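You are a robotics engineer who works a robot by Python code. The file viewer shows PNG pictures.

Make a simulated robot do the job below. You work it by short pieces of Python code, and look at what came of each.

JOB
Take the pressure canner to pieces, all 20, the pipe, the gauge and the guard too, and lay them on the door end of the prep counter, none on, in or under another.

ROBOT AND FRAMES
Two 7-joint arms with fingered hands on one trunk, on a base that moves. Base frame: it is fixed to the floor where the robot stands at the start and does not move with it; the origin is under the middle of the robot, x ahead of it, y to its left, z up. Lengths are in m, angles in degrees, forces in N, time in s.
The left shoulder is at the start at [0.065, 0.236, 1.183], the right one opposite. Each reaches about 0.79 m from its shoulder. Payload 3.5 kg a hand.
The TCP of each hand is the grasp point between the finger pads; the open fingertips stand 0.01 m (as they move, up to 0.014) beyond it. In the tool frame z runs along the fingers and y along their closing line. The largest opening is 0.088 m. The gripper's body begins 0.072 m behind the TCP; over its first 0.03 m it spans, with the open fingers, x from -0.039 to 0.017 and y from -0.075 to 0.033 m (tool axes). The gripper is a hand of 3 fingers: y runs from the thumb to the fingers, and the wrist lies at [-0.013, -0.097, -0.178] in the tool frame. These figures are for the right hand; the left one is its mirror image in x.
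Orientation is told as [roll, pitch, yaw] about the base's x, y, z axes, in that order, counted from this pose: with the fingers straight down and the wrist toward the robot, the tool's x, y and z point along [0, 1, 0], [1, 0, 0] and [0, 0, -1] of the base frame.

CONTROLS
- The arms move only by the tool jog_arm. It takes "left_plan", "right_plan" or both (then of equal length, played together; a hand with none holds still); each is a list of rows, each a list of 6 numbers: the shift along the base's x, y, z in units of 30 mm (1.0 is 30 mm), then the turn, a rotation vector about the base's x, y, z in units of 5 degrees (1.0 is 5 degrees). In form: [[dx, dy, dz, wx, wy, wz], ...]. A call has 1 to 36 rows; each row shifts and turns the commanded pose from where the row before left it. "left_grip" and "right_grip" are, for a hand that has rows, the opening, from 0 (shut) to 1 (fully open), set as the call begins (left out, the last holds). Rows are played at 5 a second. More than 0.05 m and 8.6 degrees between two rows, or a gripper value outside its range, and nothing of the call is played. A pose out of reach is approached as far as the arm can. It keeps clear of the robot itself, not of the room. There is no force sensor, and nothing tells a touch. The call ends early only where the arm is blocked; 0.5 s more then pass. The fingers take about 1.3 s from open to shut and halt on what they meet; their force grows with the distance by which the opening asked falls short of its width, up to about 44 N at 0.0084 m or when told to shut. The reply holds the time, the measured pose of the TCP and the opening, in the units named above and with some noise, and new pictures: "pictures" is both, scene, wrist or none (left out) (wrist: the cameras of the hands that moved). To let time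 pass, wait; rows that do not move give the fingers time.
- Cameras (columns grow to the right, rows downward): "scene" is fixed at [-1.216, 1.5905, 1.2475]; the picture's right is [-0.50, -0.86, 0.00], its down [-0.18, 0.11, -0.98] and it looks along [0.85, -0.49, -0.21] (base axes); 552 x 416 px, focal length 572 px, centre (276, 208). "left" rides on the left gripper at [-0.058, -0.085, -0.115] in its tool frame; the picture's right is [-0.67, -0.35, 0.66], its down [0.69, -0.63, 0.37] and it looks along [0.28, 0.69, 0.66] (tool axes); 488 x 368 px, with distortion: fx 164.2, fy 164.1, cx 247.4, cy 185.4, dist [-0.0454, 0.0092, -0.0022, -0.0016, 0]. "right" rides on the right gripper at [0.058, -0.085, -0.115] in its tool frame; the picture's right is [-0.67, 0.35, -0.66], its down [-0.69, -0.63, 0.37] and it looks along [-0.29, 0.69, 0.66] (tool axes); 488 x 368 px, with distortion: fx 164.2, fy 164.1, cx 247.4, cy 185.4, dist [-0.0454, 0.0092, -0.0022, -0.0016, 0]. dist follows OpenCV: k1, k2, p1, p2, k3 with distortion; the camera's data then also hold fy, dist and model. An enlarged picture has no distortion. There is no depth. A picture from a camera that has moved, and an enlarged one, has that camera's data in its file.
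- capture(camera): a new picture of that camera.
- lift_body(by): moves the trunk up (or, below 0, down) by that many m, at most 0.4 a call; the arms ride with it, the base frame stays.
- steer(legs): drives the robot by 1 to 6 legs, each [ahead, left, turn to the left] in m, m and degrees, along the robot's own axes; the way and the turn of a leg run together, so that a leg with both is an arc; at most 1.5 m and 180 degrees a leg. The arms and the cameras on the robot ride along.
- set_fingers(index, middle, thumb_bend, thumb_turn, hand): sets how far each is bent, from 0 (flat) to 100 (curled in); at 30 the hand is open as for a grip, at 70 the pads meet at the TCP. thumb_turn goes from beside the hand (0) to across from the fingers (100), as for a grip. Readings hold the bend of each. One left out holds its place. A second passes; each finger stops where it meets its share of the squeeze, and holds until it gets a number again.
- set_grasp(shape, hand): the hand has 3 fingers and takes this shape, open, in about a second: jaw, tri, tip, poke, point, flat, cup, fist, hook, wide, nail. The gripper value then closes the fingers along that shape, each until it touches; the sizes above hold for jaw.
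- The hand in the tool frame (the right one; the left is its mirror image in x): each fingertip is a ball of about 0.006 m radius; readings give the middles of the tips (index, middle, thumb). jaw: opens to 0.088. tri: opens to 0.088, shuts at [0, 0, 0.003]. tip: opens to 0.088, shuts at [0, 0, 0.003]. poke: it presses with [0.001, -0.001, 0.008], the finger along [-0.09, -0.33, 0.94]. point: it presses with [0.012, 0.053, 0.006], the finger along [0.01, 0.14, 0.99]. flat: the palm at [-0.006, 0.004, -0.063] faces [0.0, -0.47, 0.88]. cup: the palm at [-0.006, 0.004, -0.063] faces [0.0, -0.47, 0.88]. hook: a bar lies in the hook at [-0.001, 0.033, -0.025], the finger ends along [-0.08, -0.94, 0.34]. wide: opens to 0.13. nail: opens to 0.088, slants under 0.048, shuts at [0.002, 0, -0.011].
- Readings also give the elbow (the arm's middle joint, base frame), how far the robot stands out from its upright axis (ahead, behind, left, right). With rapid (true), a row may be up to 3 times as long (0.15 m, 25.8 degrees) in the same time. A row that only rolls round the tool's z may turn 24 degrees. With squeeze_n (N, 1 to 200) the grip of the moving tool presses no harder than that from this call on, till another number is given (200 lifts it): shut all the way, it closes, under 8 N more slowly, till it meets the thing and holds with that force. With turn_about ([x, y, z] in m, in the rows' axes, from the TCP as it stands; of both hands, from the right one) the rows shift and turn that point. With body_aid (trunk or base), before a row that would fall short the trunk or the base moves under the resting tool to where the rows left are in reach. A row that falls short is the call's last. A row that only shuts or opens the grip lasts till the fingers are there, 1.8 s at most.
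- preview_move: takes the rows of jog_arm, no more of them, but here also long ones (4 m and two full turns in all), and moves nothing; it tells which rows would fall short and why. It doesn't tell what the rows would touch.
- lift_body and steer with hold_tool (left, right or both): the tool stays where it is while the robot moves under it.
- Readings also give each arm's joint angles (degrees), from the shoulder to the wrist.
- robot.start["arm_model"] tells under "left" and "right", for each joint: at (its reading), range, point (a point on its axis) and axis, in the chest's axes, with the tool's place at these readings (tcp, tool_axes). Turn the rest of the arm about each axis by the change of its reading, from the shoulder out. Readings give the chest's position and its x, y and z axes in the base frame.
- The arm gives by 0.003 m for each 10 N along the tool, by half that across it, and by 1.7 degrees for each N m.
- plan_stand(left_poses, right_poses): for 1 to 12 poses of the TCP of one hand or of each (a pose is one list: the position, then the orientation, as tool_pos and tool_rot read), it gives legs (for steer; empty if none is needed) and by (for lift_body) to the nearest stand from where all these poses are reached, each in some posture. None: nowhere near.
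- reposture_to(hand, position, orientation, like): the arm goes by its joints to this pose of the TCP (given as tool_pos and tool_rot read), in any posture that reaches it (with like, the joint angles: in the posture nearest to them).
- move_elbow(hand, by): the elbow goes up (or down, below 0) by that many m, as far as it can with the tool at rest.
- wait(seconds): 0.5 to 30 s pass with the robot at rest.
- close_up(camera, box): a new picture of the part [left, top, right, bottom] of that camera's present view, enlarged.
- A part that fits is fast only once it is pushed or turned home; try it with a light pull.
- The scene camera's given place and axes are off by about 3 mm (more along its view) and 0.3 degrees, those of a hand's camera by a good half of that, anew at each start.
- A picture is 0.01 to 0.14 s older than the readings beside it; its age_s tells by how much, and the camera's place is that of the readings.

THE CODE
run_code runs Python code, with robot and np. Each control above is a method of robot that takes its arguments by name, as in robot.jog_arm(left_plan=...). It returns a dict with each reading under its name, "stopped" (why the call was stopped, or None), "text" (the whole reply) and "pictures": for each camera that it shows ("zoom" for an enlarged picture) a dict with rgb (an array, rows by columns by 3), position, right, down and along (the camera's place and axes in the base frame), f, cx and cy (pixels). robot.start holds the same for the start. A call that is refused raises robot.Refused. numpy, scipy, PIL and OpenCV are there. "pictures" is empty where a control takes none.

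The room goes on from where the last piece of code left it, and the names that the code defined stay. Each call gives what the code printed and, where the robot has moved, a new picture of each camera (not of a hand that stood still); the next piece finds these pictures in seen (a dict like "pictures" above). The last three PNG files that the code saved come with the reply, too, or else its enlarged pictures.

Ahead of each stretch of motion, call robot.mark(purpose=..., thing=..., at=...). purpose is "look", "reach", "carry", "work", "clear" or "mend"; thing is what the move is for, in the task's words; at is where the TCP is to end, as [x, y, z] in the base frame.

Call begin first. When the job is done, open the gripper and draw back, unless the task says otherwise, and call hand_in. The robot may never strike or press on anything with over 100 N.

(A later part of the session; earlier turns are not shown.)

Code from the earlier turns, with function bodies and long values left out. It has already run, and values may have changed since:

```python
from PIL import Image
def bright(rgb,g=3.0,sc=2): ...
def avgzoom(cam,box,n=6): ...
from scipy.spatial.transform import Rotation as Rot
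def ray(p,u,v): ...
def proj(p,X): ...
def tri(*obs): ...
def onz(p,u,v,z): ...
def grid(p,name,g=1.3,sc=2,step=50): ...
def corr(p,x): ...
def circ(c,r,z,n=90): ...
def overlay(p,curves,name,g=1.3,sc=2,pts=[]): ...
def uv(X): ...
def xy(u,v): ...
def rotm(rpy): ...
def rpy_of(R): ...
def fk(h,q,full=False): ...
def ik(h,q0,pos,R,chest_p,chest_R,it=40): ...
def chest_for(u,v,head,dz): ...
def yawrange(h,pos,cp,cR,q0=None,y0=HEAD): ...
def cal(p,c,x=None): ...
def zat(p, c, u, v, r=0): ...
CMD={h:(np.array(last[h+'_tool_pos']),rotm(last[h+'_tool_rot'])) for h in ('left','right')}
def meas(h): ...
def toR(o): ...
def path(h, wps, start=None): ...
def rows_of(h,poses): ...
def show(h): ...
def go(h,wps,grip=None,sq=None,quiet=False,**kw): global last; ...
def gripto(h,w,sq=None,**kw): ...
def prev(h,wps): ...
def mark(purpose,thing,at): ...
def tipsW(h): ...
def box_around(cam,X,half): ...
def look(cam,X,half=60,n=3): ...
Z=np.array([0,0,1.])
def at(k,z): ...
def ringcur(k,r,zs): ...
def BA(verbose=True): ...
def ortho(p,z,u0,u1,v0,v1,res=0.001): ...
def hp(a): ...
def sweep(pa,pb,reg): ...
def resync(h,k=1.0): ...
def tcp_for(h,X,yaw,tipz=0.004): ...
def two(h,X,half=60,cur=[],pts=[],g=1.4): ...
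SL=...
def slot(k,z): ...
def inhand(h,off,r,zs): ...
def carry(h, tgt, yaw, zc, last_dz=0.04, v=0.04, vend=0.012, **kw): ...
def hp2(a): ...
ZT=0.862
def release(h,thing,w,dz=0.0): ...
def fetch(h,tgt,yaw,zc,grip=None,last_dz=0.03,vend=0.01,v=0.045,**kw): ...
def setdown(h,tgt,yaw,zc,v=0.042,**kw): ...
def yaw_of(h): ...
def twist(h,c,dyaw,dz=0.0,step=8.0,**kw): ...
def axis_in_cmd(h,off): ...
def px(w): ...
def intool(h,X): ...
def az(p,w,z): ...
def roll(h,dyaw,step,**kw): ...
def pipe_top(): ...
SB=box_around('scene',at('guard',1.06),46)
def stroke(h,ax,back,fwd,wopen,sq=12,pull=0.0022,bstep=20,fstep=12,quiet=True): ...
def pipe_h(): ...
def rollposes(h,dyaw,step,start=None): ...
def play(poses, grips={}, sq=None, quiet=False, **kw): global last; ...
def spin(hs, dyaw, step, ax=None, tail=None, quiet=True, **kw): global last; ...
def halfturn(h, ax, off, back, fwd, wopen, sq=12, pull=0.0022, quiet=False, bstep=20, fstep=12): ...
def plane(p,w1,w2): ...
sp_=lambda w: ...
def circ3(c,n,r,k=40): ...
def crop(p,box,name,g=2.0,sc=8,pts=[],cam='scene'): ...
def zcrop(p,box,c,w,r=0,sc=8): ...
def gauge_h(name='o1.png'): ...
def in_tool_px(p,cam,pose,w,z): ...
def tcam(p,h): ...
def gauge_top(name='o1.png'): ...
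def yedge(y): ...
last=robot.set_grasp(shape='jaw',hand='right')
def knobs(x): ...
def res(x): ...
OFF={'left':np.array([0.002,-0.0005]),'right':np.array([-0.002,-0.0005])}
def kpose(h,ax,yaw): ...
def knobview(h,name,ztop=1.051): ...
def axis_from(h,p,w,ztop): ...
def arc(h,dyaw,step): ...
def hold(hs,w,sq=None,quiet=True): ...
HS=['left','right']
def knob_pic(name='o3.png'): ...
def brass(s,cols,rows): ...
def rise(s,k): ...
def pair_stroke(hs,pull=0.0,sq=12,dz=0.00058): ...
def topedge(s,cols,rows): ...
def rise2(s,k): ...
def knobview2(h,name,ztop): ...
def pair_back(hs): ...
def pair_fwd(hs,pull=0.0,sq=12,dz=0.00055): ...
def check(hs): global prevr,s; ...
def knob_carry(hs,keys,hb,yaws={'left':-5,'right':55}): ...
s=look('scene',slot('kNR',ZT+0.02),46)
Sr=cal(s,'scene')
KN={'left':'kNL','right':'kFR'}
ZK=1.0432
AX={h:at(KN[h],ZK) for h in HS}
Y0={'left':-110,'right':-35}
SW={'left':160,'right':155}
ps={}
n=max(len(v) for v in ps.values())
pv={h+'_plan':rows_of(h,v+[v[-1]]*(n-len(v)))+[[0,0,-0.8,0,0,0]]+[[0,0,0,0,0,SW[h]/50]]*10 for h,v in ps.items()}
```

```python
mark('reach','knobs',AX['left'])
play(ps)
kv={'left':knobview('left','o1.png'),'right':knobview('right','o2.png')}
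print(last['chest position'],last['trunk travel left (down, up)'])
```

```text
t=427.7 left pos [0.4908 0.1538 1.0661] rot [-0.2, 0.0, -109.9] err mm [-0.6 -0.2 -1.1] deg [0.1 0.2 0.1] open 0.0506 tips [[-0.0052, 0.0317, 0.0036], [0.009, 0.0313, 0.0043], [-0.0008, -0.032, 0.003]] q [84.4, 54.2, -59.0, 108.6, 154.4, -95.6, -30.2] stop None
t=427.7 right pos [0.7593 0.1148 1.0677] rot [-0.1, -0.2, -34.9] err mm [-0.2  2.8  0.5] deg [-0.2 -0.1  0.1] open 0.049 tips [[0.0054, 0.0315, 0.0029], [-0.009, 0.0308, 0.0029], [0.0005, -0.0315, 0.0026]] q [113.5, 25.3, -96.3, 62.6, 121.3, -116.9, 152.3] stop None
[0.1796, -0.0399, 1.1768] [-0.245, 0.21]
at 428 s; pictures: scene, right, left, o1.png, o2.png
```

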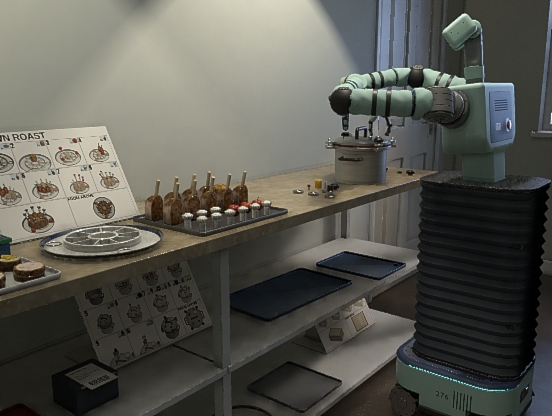

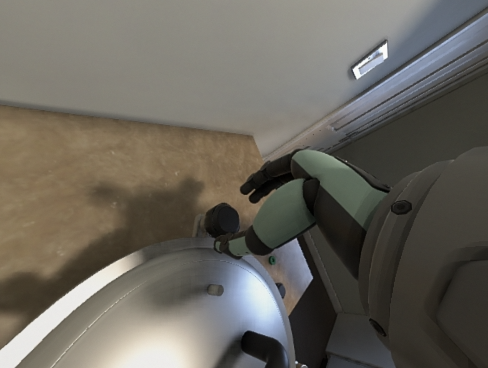

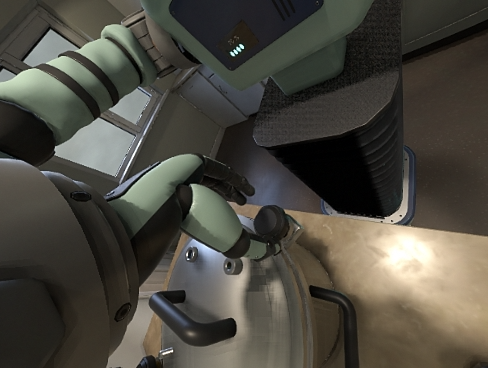

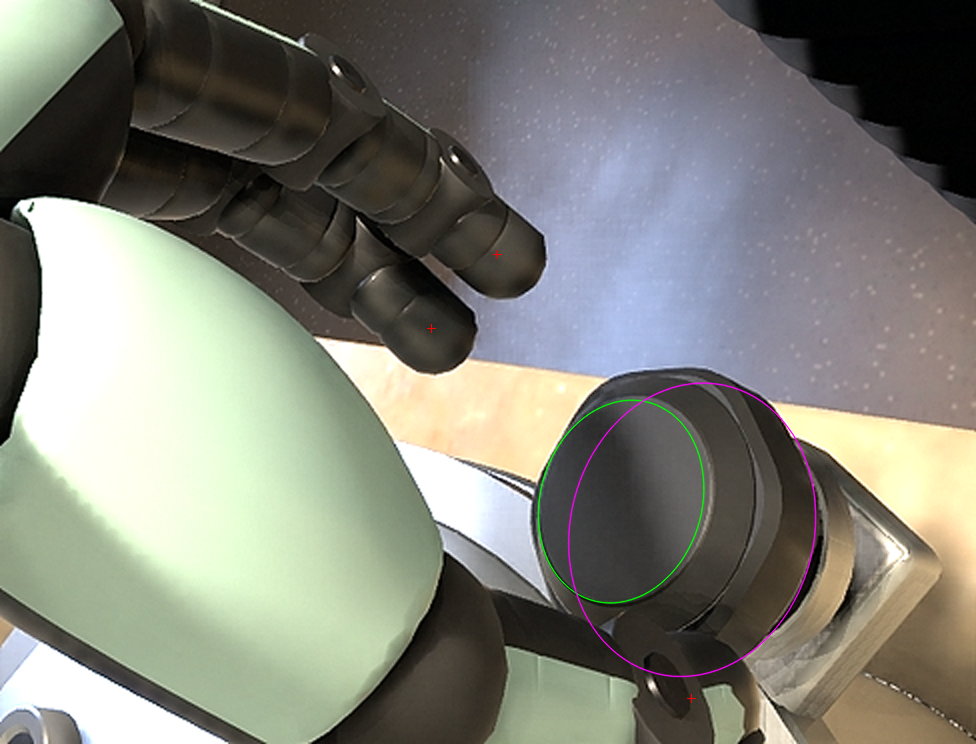

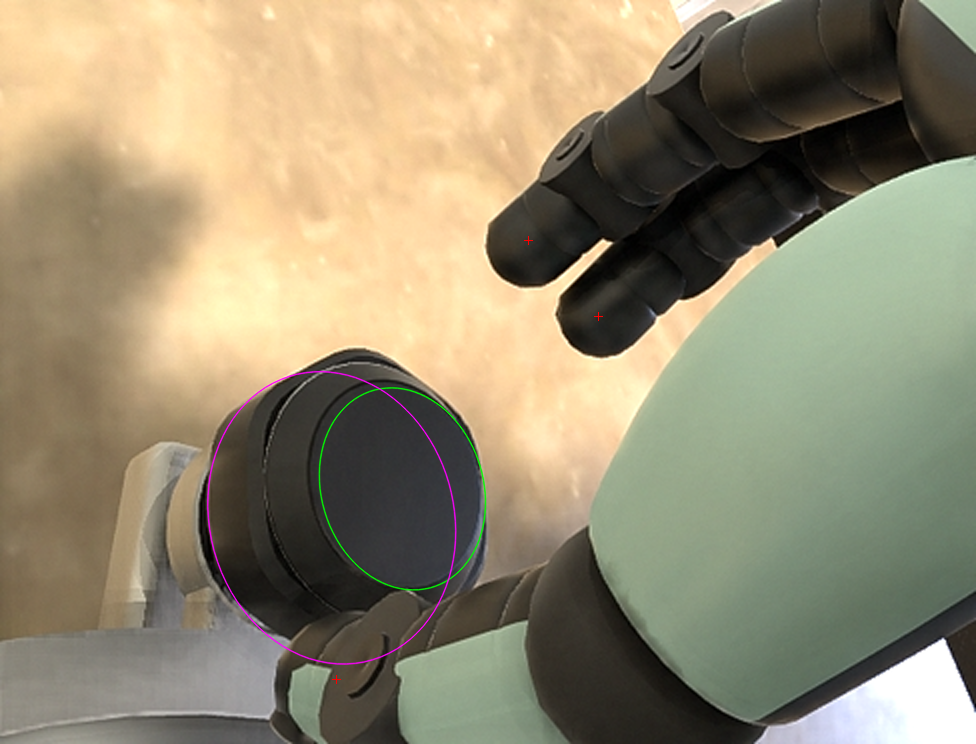

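```python
for h,w_,zt in (('left',(625,501),1.051),('right',(398,484),1.051)):
    X=axis_from(h,kv[h],w_,zt);AX[h][:2]=0.8*X[:2]+0.2*AX[h][:2]
ps={h:path(h,[(kpose(h,AX[h],Y0[h])+Z*0.012,None,0.008,0.002),(kpose(h,AX[h],Y0[h]),None,0.006)]) for h in AX}
play(ps)
Sk0=avgzoom('scene',SB,4);overlay(cal(Sk0,'scene'),[],'o3.png',g=1.8)
kv={'left':knobview('left','o1.png'),'right':knobview('right','o2.png')}
```

```text
left in tool [ 0.0012 -0.0016  0.0162] axis [0.493  0.1551 1.051 ]
right in tool [-0.001  -0.0011  0.0162] axis [0.7581 0.1118 1.051 ]
t=429.6 left pos [0.4926 0.1546 1.0429] rot [-0.2, 0.0, -109.9] err mm [ 1.5 -0.5 -0.3] deg [0.1 0.2 0.1] open 0.0506 tips [[-0.0052, 0.0317, 0.0036], [0.009, 0.0313, 0.0043], [-0.0008, -0.032, 0.003]] q [81.4, 53.6, -59.5, 109.2, 151.0, -94.2, -31.6] stop None
t=429.6 right pos [0.7599 0.113  1.043 ] rot [-0.1, -0.2, -34.9] err mm [ 0.3  0.1 -0.2] deg [-0.2 -0.1  0.1] open 0.049 tips [[0.0054, 0.0315, 0.0029], [-0.009, 0.0308, 0.0029], [0.0005, -0.0315, 0.0026]] q [111.3, 25.1, -97.0, 64.2, 118.8, -114.5, 153.3] stop None
at 430 s; pictures: scene, right, left, o3.png, o1.png, o2.png
```

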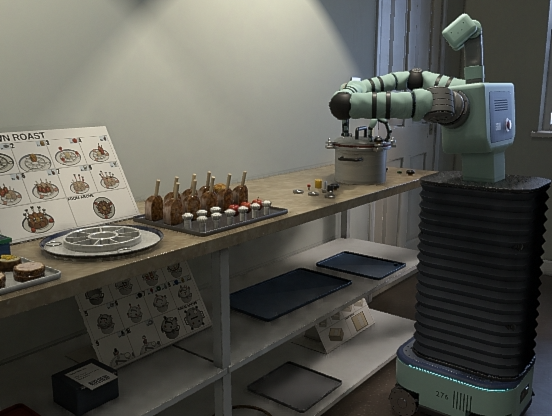

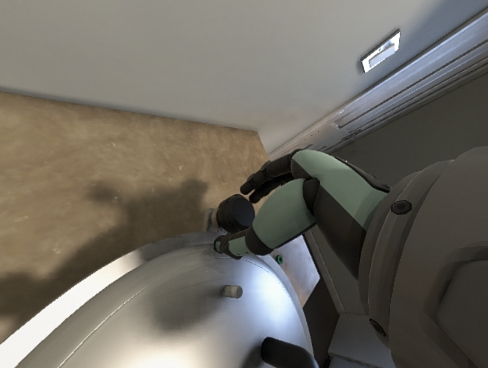

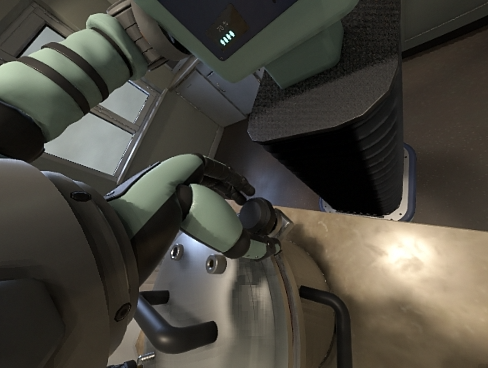

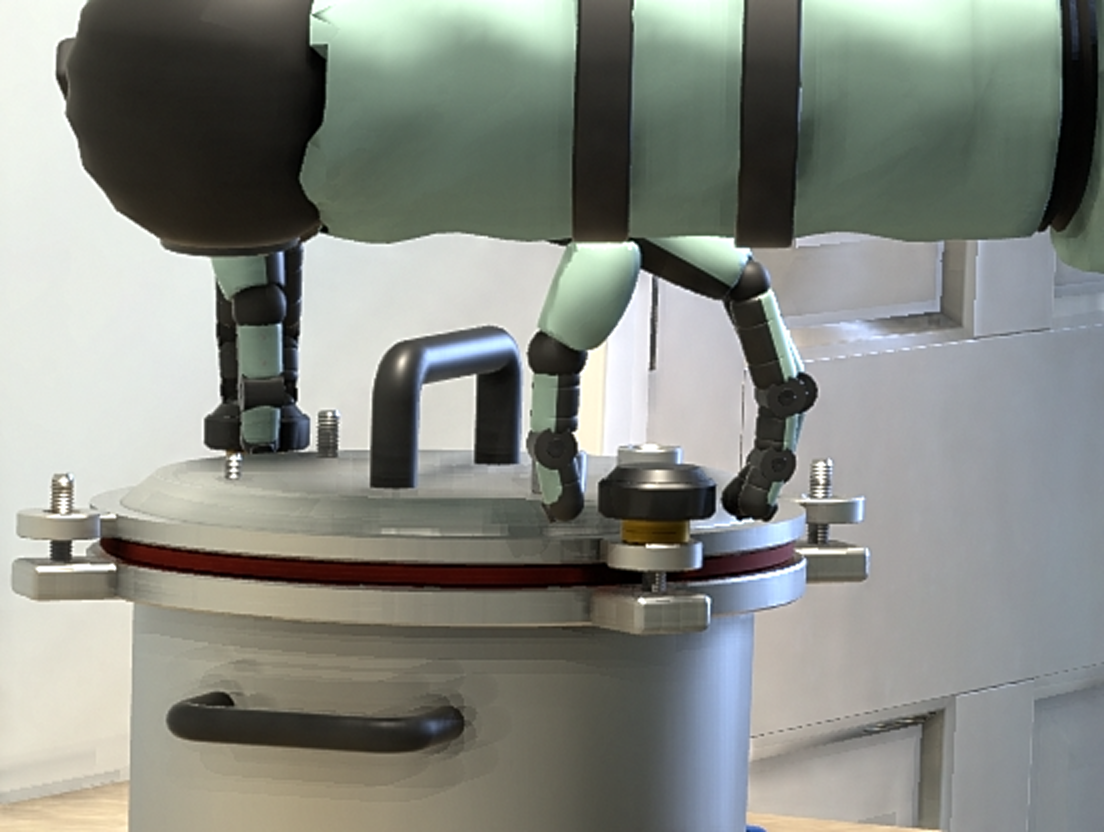

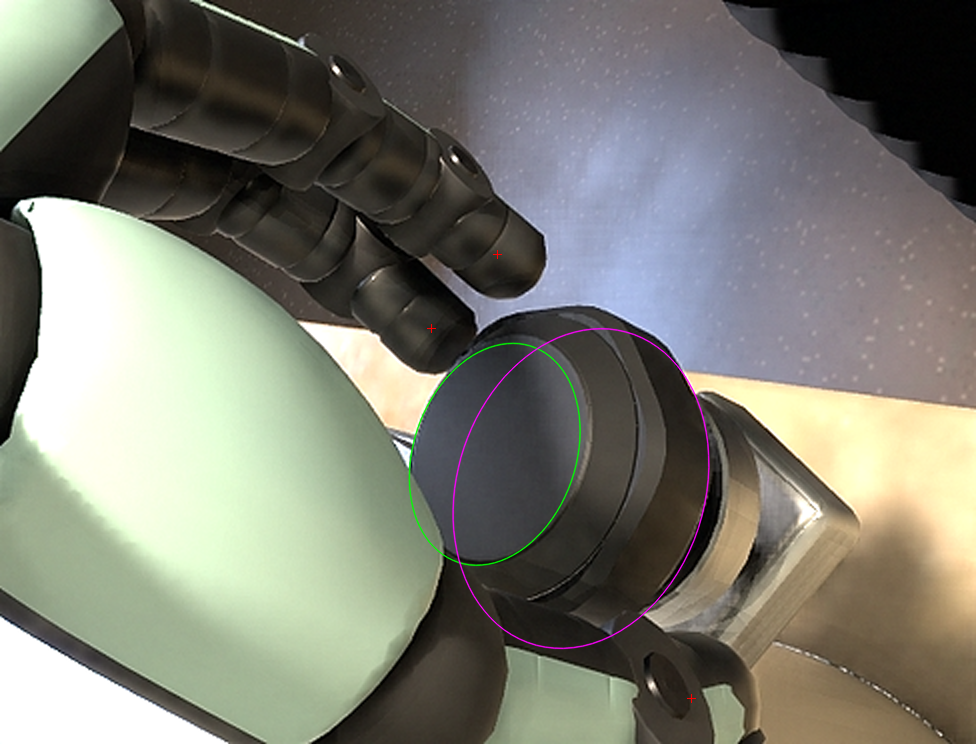

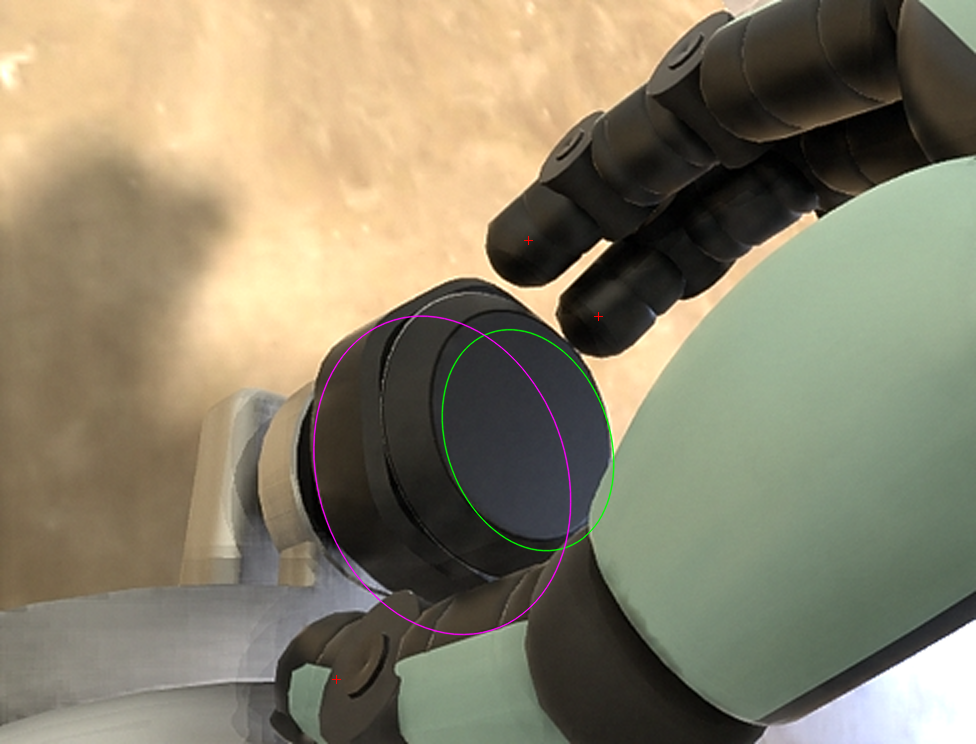

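```python
import inspect, datetime
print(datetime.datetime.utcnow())
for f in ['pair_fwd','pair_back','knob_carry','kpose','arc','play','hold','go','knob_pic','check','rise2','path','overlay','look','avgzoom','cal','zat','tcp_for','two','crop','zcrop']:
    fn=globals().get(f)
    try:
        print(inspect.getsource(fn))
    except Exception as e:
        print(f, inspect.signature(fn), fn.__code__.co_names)
print(HS,KN,AX,Y0,SW,SB)
show('left');show('right')
```

```text
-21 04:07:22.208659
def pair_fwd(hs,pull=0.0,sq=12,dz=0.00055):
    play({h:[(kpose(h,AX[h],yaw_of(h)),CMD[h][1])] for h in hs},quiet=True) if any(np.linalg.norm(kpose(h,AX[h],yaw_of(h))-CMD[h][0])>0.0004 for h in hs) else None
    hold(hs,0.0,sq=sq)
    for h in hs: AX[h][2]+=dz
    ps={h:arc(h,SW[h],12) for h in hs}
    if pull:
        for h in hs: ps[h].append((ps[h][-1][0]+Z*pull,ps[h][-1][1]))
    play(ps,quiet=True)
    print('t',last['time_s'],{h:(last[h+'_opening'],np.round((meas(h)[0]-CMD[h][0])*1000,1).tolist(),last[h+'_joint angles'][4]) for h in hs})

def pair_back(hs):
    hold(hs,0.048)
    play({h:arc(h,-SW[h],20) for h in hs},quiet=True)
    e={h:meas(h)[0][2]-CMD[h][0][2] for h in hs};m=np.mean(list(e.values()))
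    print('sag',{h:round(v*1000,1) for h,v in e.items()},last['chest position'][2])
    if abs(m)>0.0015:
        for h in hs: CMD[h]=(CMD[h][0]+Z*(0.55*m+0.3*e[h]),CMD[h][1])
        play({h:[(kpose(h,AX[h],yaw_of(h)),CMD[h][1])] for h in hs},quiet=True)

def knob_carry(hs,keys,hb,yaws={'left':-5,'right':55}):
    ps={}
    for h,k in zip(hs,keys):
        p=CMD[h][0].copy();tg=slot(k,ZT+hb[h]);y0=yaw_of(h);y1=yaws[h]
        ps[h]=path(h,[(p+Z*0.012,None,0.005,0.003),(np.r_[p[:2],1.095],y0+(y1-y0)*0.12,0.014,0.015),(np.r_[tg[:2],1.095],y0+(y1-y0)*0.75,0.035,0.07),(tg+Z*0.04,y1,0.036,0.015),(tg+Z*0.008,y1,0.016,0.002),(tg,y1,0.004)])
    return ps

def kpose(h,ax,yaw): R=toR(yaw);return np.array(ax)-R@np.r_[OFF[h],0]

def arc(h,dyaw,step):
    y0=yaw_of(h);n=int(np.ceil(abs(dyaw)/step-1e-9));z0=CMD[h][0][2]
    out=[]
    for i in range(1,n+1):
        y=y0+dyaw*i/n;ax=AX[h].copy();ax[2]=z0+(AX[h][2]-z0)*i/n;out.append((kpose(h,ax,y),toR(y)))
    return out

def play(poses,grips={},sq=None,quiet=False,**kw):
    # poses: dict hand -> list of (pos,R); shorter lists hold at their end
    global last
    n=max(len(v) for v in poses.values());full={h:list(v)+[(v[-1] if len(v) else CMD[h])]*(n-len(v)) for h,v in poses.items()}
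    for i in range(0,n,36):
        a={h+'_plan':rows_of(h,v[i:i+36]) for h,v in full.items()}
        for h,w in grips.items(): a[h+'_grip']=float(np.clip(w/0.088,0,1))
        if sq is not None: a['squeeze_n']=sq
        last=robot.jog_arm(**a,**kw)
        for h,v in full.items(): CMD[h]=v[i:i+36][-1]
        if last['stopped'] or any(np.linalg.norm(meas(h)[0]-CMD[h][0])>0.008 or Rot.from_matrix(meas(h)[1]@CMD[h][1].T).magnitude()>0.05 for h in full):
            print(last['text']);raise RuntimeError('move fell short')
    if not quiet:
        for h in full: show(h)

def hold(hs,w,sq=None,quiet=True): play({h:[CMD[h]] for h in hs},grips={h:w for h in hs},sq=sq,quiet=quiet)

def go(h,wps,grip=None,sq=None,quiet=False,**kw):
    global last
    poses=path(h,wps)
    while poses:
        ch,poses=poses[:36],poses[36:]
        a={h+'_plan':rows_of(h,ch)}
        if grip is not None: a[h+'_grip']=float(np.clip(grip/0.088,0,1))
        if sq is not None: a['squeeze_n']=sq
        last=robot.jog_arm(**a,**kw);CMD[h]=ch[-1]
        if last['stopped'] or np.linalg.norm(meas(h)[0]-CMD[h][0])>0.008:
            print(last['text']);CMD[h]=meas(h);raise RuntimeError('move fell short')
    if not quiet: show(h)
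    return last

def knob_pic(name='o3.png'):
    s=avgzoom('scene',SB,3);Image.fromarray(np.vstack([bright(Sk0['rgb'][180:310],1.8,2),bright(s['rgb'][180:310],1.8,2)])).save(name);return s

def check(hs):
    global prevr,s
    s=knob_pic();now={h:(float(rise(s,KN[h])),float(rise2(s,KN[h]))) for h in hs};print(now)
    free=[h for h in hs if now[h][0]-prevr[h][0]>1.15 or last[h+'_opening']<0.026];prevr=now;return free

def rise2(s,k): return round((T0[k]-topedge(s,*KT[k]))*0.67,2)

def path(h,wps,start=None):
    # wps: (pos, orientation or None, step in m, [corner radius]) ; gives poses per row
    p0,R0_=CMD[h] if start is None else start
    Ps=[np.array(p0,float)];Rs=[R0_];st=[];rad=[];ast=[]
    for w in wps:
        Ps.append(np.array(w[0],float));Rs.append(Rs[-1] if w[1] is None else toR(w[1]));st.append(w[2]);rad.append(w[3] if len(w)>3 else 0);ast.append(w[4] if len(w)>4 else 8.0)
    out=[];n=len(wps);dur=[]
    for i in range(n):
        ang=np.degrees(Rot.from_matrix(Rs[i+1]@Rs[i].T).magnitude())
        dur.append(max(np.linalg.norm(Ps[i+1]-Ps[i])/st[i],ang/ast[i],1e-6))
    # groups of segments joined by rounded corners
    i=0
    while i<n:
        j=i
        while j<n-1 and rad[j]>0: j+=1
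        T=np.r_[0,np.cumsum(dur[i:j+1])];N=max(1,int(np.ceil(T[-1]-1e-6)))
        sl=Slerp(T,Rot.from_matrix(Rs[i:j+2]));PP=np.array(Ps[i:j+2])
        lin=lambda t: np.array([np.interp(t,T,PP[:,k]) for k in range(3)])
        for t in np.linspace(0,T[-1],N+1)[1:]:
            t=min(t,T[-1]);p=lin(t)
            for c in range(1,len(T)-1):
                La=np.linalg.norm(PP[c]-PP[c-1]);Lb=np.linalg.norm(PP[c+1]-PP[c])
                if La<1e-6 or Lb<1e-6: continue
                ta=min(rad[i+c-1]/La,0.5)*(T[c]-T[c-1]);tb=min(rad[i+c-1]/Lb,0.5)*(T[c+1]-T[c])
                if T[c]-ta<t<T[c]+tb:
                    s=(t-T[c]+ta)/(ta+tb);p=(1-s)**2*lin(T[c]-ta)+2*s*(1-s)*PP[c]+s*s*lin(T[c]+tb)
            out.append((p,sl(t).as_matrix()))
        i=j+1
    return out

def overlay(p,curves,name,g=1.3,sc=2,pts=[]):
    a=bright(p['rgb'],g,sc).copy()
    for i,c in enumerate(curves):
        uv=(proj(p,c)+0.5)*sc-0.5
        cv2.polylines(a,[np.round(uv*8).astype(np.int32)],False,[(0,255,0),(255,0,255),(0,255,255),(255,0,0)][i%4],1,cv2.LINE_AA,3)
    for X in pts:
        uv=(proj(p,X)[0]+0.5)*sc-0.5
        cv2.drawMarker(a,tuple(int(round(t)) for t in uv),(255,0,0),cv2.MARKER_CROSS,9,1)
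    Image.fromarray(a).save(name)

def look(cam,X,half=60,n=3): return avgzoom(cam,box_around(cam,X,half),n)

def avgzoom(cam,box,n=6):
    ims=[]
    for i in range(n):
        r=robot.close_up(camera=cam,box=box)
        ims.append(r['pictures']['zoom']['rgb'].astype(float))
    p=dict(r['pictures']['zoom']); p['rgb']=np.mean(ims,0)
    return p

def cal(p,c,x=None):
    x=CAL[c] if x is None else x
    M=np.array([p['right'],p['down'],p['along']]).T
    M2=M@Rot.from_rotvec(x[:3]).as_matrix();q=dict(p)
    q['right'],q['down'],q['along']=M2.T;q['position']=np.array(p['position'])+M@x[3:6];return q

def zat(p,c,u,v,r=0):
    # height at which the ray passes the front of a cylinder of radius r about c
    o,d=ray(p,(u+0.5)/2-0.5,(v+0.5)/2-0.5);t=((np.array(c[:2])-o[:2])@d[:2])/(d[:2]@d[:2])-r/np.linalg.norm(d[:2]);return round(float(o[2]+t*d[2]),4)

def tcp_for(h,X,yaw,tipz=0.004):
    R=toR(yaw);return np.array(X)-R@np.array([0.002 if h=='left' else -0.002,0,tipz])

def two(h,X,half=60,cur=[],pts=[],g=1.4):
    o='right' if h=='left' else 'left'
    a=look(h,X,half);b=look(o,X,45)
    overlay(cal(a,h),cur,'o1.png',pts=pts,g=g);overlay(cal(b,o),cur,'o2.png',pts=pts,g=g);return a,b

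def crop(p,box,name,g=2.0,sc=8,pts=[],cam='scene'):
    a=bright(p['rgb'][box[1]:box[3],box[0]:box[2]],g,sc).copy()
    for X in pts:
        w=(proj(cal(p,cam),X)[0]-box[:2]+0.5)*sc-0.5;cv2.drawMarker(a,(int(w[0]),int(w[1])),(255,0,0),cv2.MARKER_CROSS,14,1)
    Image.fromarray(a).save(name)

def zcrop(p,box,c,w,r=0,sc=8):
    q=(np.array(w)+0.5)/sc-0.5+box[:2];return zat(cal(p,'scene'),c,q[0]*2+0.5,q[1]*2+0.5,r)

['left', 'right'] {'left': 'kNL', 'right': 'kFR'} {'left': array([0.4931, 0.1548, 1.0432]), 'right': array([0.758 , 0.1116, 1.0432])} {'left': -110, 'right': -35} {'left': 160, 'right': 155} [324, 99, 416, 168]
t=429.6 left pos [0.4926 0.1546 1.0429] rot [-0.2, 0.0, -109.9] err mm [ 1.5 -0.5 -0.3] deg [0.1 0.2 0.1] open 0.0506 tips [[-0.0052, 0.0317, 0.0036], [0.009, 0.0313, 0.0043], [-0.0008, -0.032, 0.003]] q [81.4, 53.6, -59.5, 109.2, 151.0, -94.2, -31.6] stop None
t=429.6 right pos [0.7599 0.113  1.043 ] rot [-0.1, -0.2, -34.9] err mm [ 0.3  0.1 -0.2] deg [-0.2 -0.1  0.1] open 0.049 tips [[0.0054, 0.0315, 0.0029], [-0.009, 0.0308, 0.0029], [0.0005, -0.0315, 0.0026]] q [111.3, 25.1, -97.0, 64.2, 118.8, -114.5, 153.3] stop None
at 430 s; pictures: none, as the robot has not moved
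```

```python
mark('work','knobs',AX['left'])
pair_fwd(HS,sq=14)
pair_back(HS)
pair_fwd(HS)
s=knob_pic()
for h in HS: show(h)
```

```text
t 434.6 {'left': (0.0251, [1.3, -0.1, -0.7], 115.1), 'right': (0.0295, [-0.2, 1.7, 0.1], 140.9)}
sag {'left': np.float64(-2.3), 'right': np.float64(-0.9)} 1.176
t 445.5 {'left': (0.0299, [1.4, -0.1, 0.7], 114.9), 'right': (0.0317, [0.5, 1.7, -0.3], 142.3)}
t=445.5 left pos [0.4964 0.1538 1.045 ] rot [-0.2, -0.3, 50.1] err mm [ 1.4 -0.1  0.7] deg [ 0.1 -0.3  0.1] open 0.0299 tips [[-0.0065, 0.0184, 0.003], [0.0086, 0.0208, 0.0026], [0.002, -0.0232, 0.0016]] q [132.1, 41.2, -104.5, 131.9, 114.9, -97.8, 172.6] stop None
t=445.5 right pos [0.7566 0.1127 1.044 ] rot [0.1, -0.3, 120.1] err mm [ 0.5  1.7 -0.3] deg [0.2 0.2 0.1] open 0.0317 tips [[0.005, 0.021, 0.0034], [-0.0105, 0.0222, 0.0029], [-0.0007, -0.0221, 0.0011]] q [89.1, 30.8, -54.3, 45.0, 142.3, -103.3, -35.0] stop None
at 445 s; pictures: scene, right, left, o3.png
```

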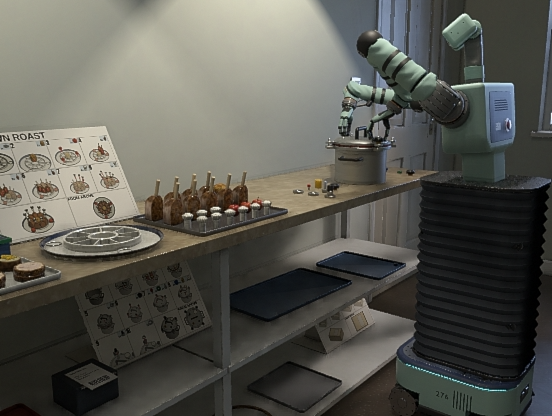

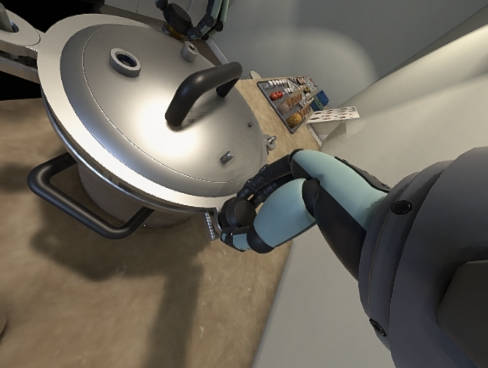

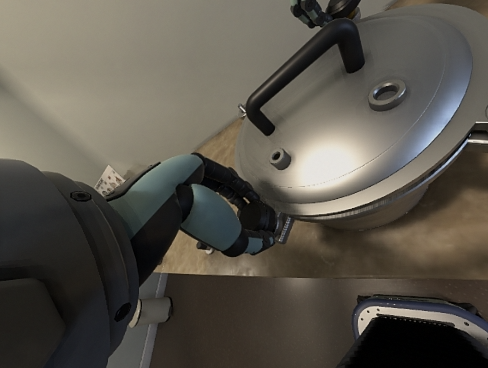

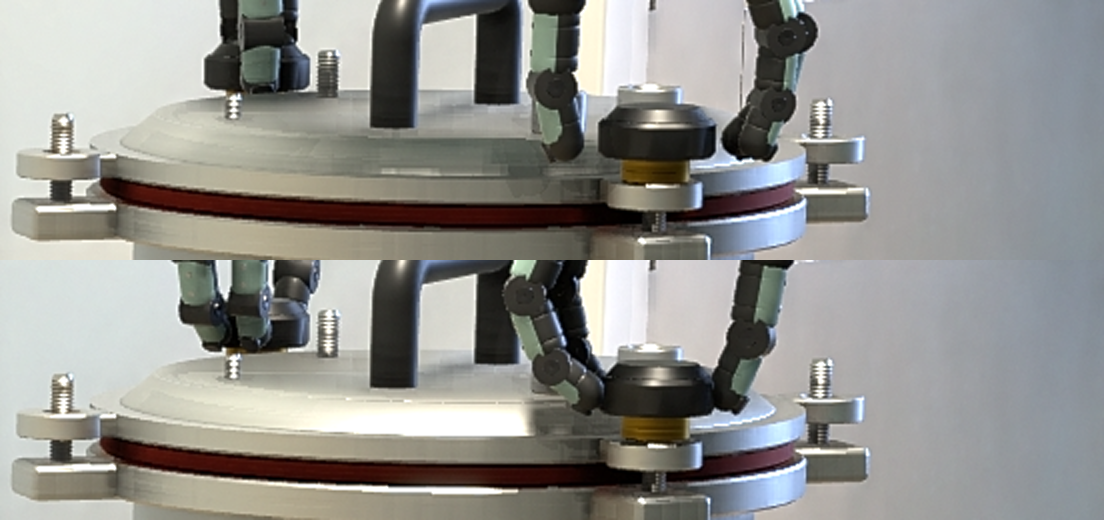

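```python
for i in range(5):
    pair_back(HS)
    pair_fwd(HS)
s=knob_pic()
print(AX)
```

```text
sag {'left': np.float64(0.3), 'right': np.float64(-1.4)} 1.1772
t 455.9 {'left': (0.0304, [0.7, -1.1, -1.8], 114.3), 'right': (0.0307, [-0.1, 1.9, 0.0], 142.7)}
sag {'left': np.float64(-0.1), 'right': np.float64(-1.0)} 1.1783
t 466.0 {'left': (0.0297, [-0.1, -0.5, -1.1], 114.2), 'right': (0.0301, [0.3, 2.3, -2.1], 143.7)}
sag {'left': np.float64(-1.7), 'right': np.float64(-1.3)} 1.1789
t 476.4 {'left': (0.0302, [1.0, -1.1, -0.3], 113.9), 'right': (0.0307, [0.7, 2.5, -1.5], 144.6)}
sag {'left': np.float64(-1.0), 'right': np.float64(-0.7)} 1.1806
t 486.7 {'left': (0.0292, [0.6, -1.5, -1.5], 112.6), 'right': (0.0302, [0.9, 2.2, -1.1], 144.9)}
sag {'left': np.float64(0.6), 'right': np.float64(-2.8)} 1.1818
t 495.6 {'left': (0.0303, [-0.7, -1.0, -0.3], 113.1), 'right': (0.0296, [-0.3, 2.0, -1.4], 144.0)}
{'left': array([0.4931, 0.1548, 1.0471]), 'right': array([0.758 , 0.1116, 1.0471])}
at 496 s; pictures: scene, o3.png
```

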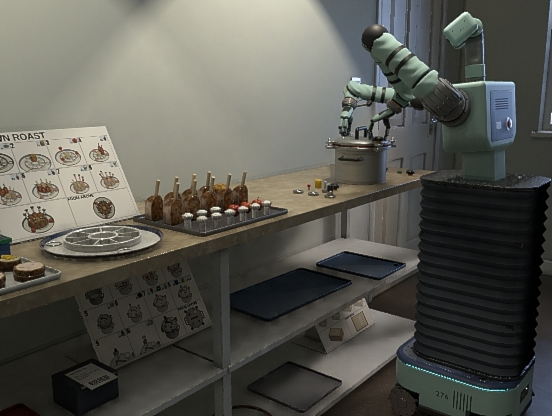

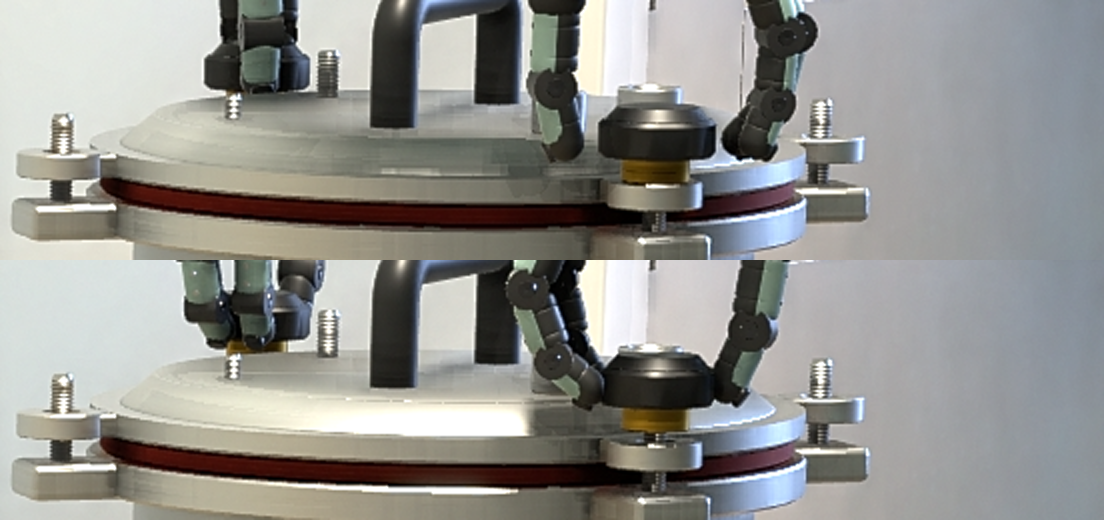

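```python
for i in range(2):
    pair_back(HS)
    pair_fwd(HS)
s9=avgzoom('scene',SB,3)
pair_back(HS)
pair_fwd(HS,pull=0.0025)
s=avgzoom('scene',SB,3)
Image.fromarray(np.vstack([bright(q['rgb'][180:310],1.8,2) for q in (Sk0,s9,s)])).save('o3.png')
print(AX)
```

```text
sag {'left': np.float64(-0.2), 'right': np.float64(-2.6)} 1.1924
t 505.3 {'left': (0.0307, [-1.0, -0.8, -1.5], 111.1), 'right': (0.0295, [0.2, 3.1, -1.5], 144.1)}
sag {'left': np.float64(-1.6), 'right': np.float64(-4.3)} 1.1901
t 516.3 {'left': (0.0295, [-0.7, -1.6, -1.2], 111.3), 'right': (0.0296, [-0.1, 0.5, 1.4], 143.7)}
sag {'left': np.float64(-2.8), 'right': np.float64(-1.4)} 1.197
t 527.2 {'left': (0.0296, [0.4, -2.1, 1.5], 111.6), 'right': (0.0289, [1.7, 0.8, 0.8], 144.2)}
{'left': array([0.4931, 0.1548, 1.0487]), 'right': array([0.758 , 0.1116, 1.0487])}
at 527 s; pictures: scene, right, left, o3.png
```

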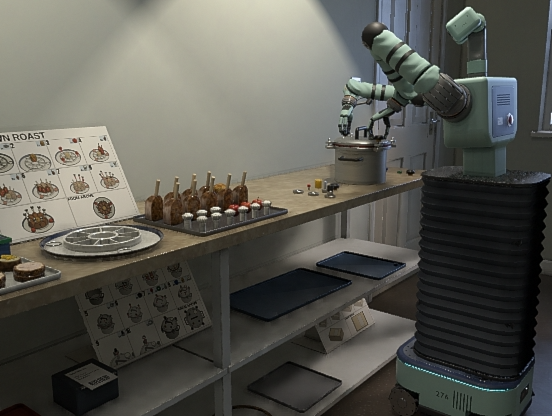

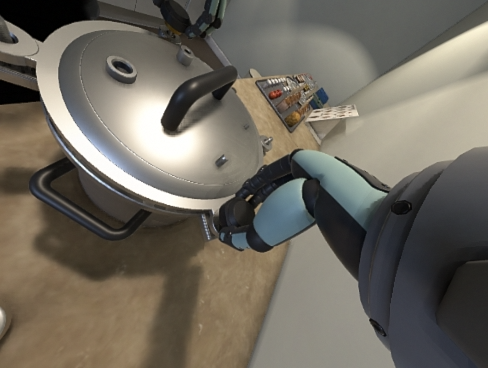

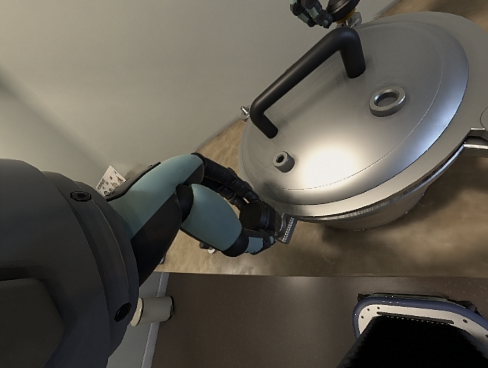

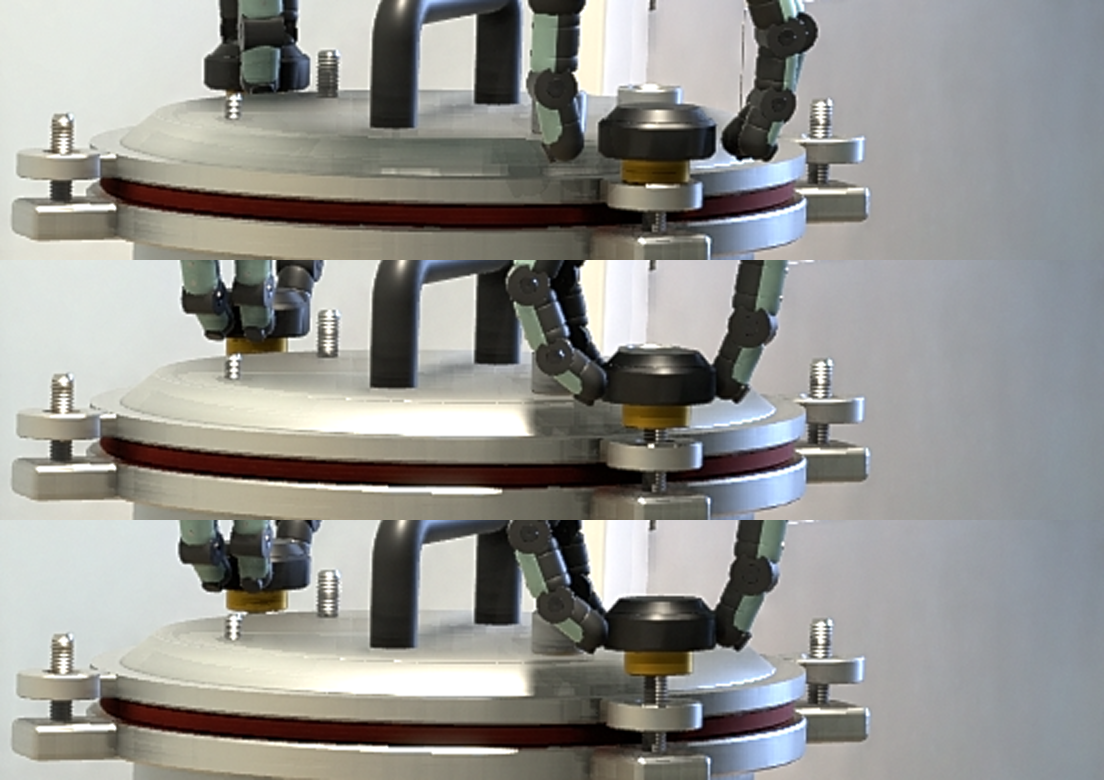

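```python
sc=cal(s,'scene')
zl=zat(sc,AX['left'],659,360+156,0.011); zr=zat(sc,AX['right'],256,360+92,0.011)
print(zl,zr,meas('left')[0],meas('right')[0],CMD['left'][0],CMD['right'][0])
print('base',zat(cal(Sk0,'scene'),AX['left'],655,360+184,0.011), 'tops',zat(sc,AX['left'],659,360+77,0.0),zat(cal(Sk0,'scene'),AX['left'],655,360+104,0.0))
print({k:np.round(v,3).tolist() if not np.isscalar(v) else v for k,v in SL.items()})
ps=knob_carry(HS,['kNL','kFR'],{'left':0.017,'right':0.0158})
for h in HS:
    print(h,len(ps[h]),[np.round(np.r_[uv(p[0]),p[0][2]],3).tolist() for p in ps[h]])
r=robot.preview_move(left_plan=rows_of('left',ps['left']));print(r['text'][:400])
r=robot.preview_move(right_plan=rows_of('right',ps['right']));print(r['text'][:400])
```

```text
1.0364 1.0346 [0.4954 0.1518 1.0527] [0.7578 0.1118 1.052 ] [0.495  0.1539 1.0512] [0.7561 0.111  1.0512]
base 1.0275 tops 1.0605 1.0519
{'ring1': [0.215, 0.365], 'ring2': [0.145, 0.365], 'reg': [0.075, 0.365], 'guard': [0.215, 0.235], 'pin': [0.215, 0.3], 'pipe': [0.145, 0.3], 'kNL': [0.075, 0.27], 'kFL': [0.145, 0.235], 'gauge': [0.215, -0.24], 'cap': [0.215, -0.305], 'seal': [0.145, -0.305], 'kFR': [0.145, -0.24], 'kNR': [0.075, -0.27]}
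left 20 [[0.058, 0.065, 1.056], [0.058, 0.065, 1.061], [0.058, 0.065, 1.07], [0.058, 0.066, 1.085], [0.059, 0.076, 1.095], [0.061, 0.106, 1.095], [0.064, 0.139, 1.095], [0.067, 0.173, 1.095], [0.07, 0.207, 1.095], [0.072, 0.236, 1.089], [0.074, 0.255, 1.074], [0.075, 0.267, 1.051], [0.075, 0.27, 1.02], [0.075, 0.27, 0.985], [0.075, 0.27, 0.95], [0.075, 0.27, 0.922], [0.075, 0.27, 0.902], [0.075, 0.27, 0.888], [0.075, 0.27, 0.883], [0.075, 0.27, 0.879]]
right 20 [[0.285, -0.071, 1.056], [0.285, -0.071, 1.062], [0.285, -0.071, 1.071], [0.284, -0.072, 1.087], [0.277, -0.081, 1.095], [0.256, -0.106, 1.095], [0.234, -0.133, 1.095], [0.212, -0.159, 1.095], [0.19, -0.186, 1.095], [0.17, -0.21, 1.091], [0.156, -0.227, 1.077], [0.148, -0.237, 1.055], [0.145, -0.24, 1.024], [0.145, -0.24, 0.988], [0.145, -0.24, 0.953], [0.145, -0.24, 0.923], [0.145, -0.24, 0.901], [0.145, -0.24, 0.887], [0.145, -0.24, 0.882], [0.145, -0.24, 0.878]]
every row is in reach
left fingertips at the last pose, as now bent (base frame): [[0.455, 0.343, 0.877], [0.457, 0.357, 0.876], [0.412, 0.352, 0.878]]
every row is in reach
right fingertips at the last pose, as now bent (base frame): [[0.695, -0.075, 0.875], [0.71, -0.083, 0.875], [0.675, -0.114, 0.877]]
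at 527 s; pictures: scene
```

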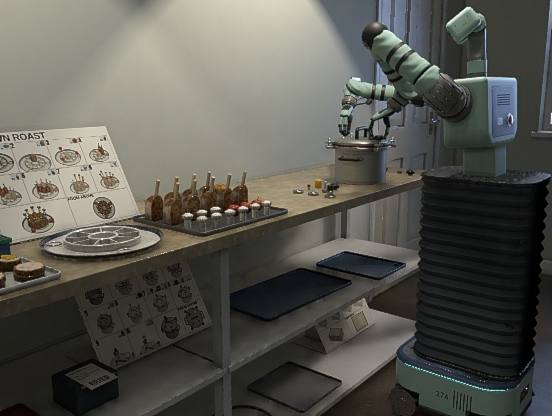

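```python
mark('carry','knobs',slot('kNL',ZT+0.0155))
ps=knob_carry(HS,['kNL','kFR'],{'left':0.0156,'right':0.016})
play(ps,sq=10)
for h,k in zip(HS,['kNL','kFR']):
    overlay(cal(look(h,slot(k,ZT+0.01),60),h),[],'o1.png' if h=='left' else 'o2.png')
s=look('scene',slot('kNL',ZT+0.01),25);overlay(cal(s,'scene'),[],'o3.png',g=1.8,pts=[slot('kNL',ZT)])
```

```text
t=532.2 left pos [0.4342 0.3501 0.8782] rot [-0.1, 0.2, -4.6] err mm [-0.9 -0.5  0.6] deg [-0.1  0.2  0.4] open 0.0305 tips [[-0.0051, 0.0202, 0.0025], [0.0085, 0.0196, 0.0031], [0.0006, -0.0222, 0.0018]] q [83.2, 86.7, -116.5, 129.8, 26.0, -33.8, 89.3] stop None
t=532.2 right pos [ 0.6889 -0.0962  0.8788] rot [0.2, 0.3, 54.6] err mm [0.8 1.5 0.8] deg [-0.1  0.3 -0.4] open 0.0302 tips [[0.0054, 0.0206, 0.0029], [-0.0101, 0.0211, 0.0036], [-0.0003, -0.024, 0.0015]] q [50.6, 74.1, -66.3, 114.1, 66.9, -44.5, 41.8] stop None
at 532 s; pictures: scene, right, left, o1.png, o2.png, o3.png
```

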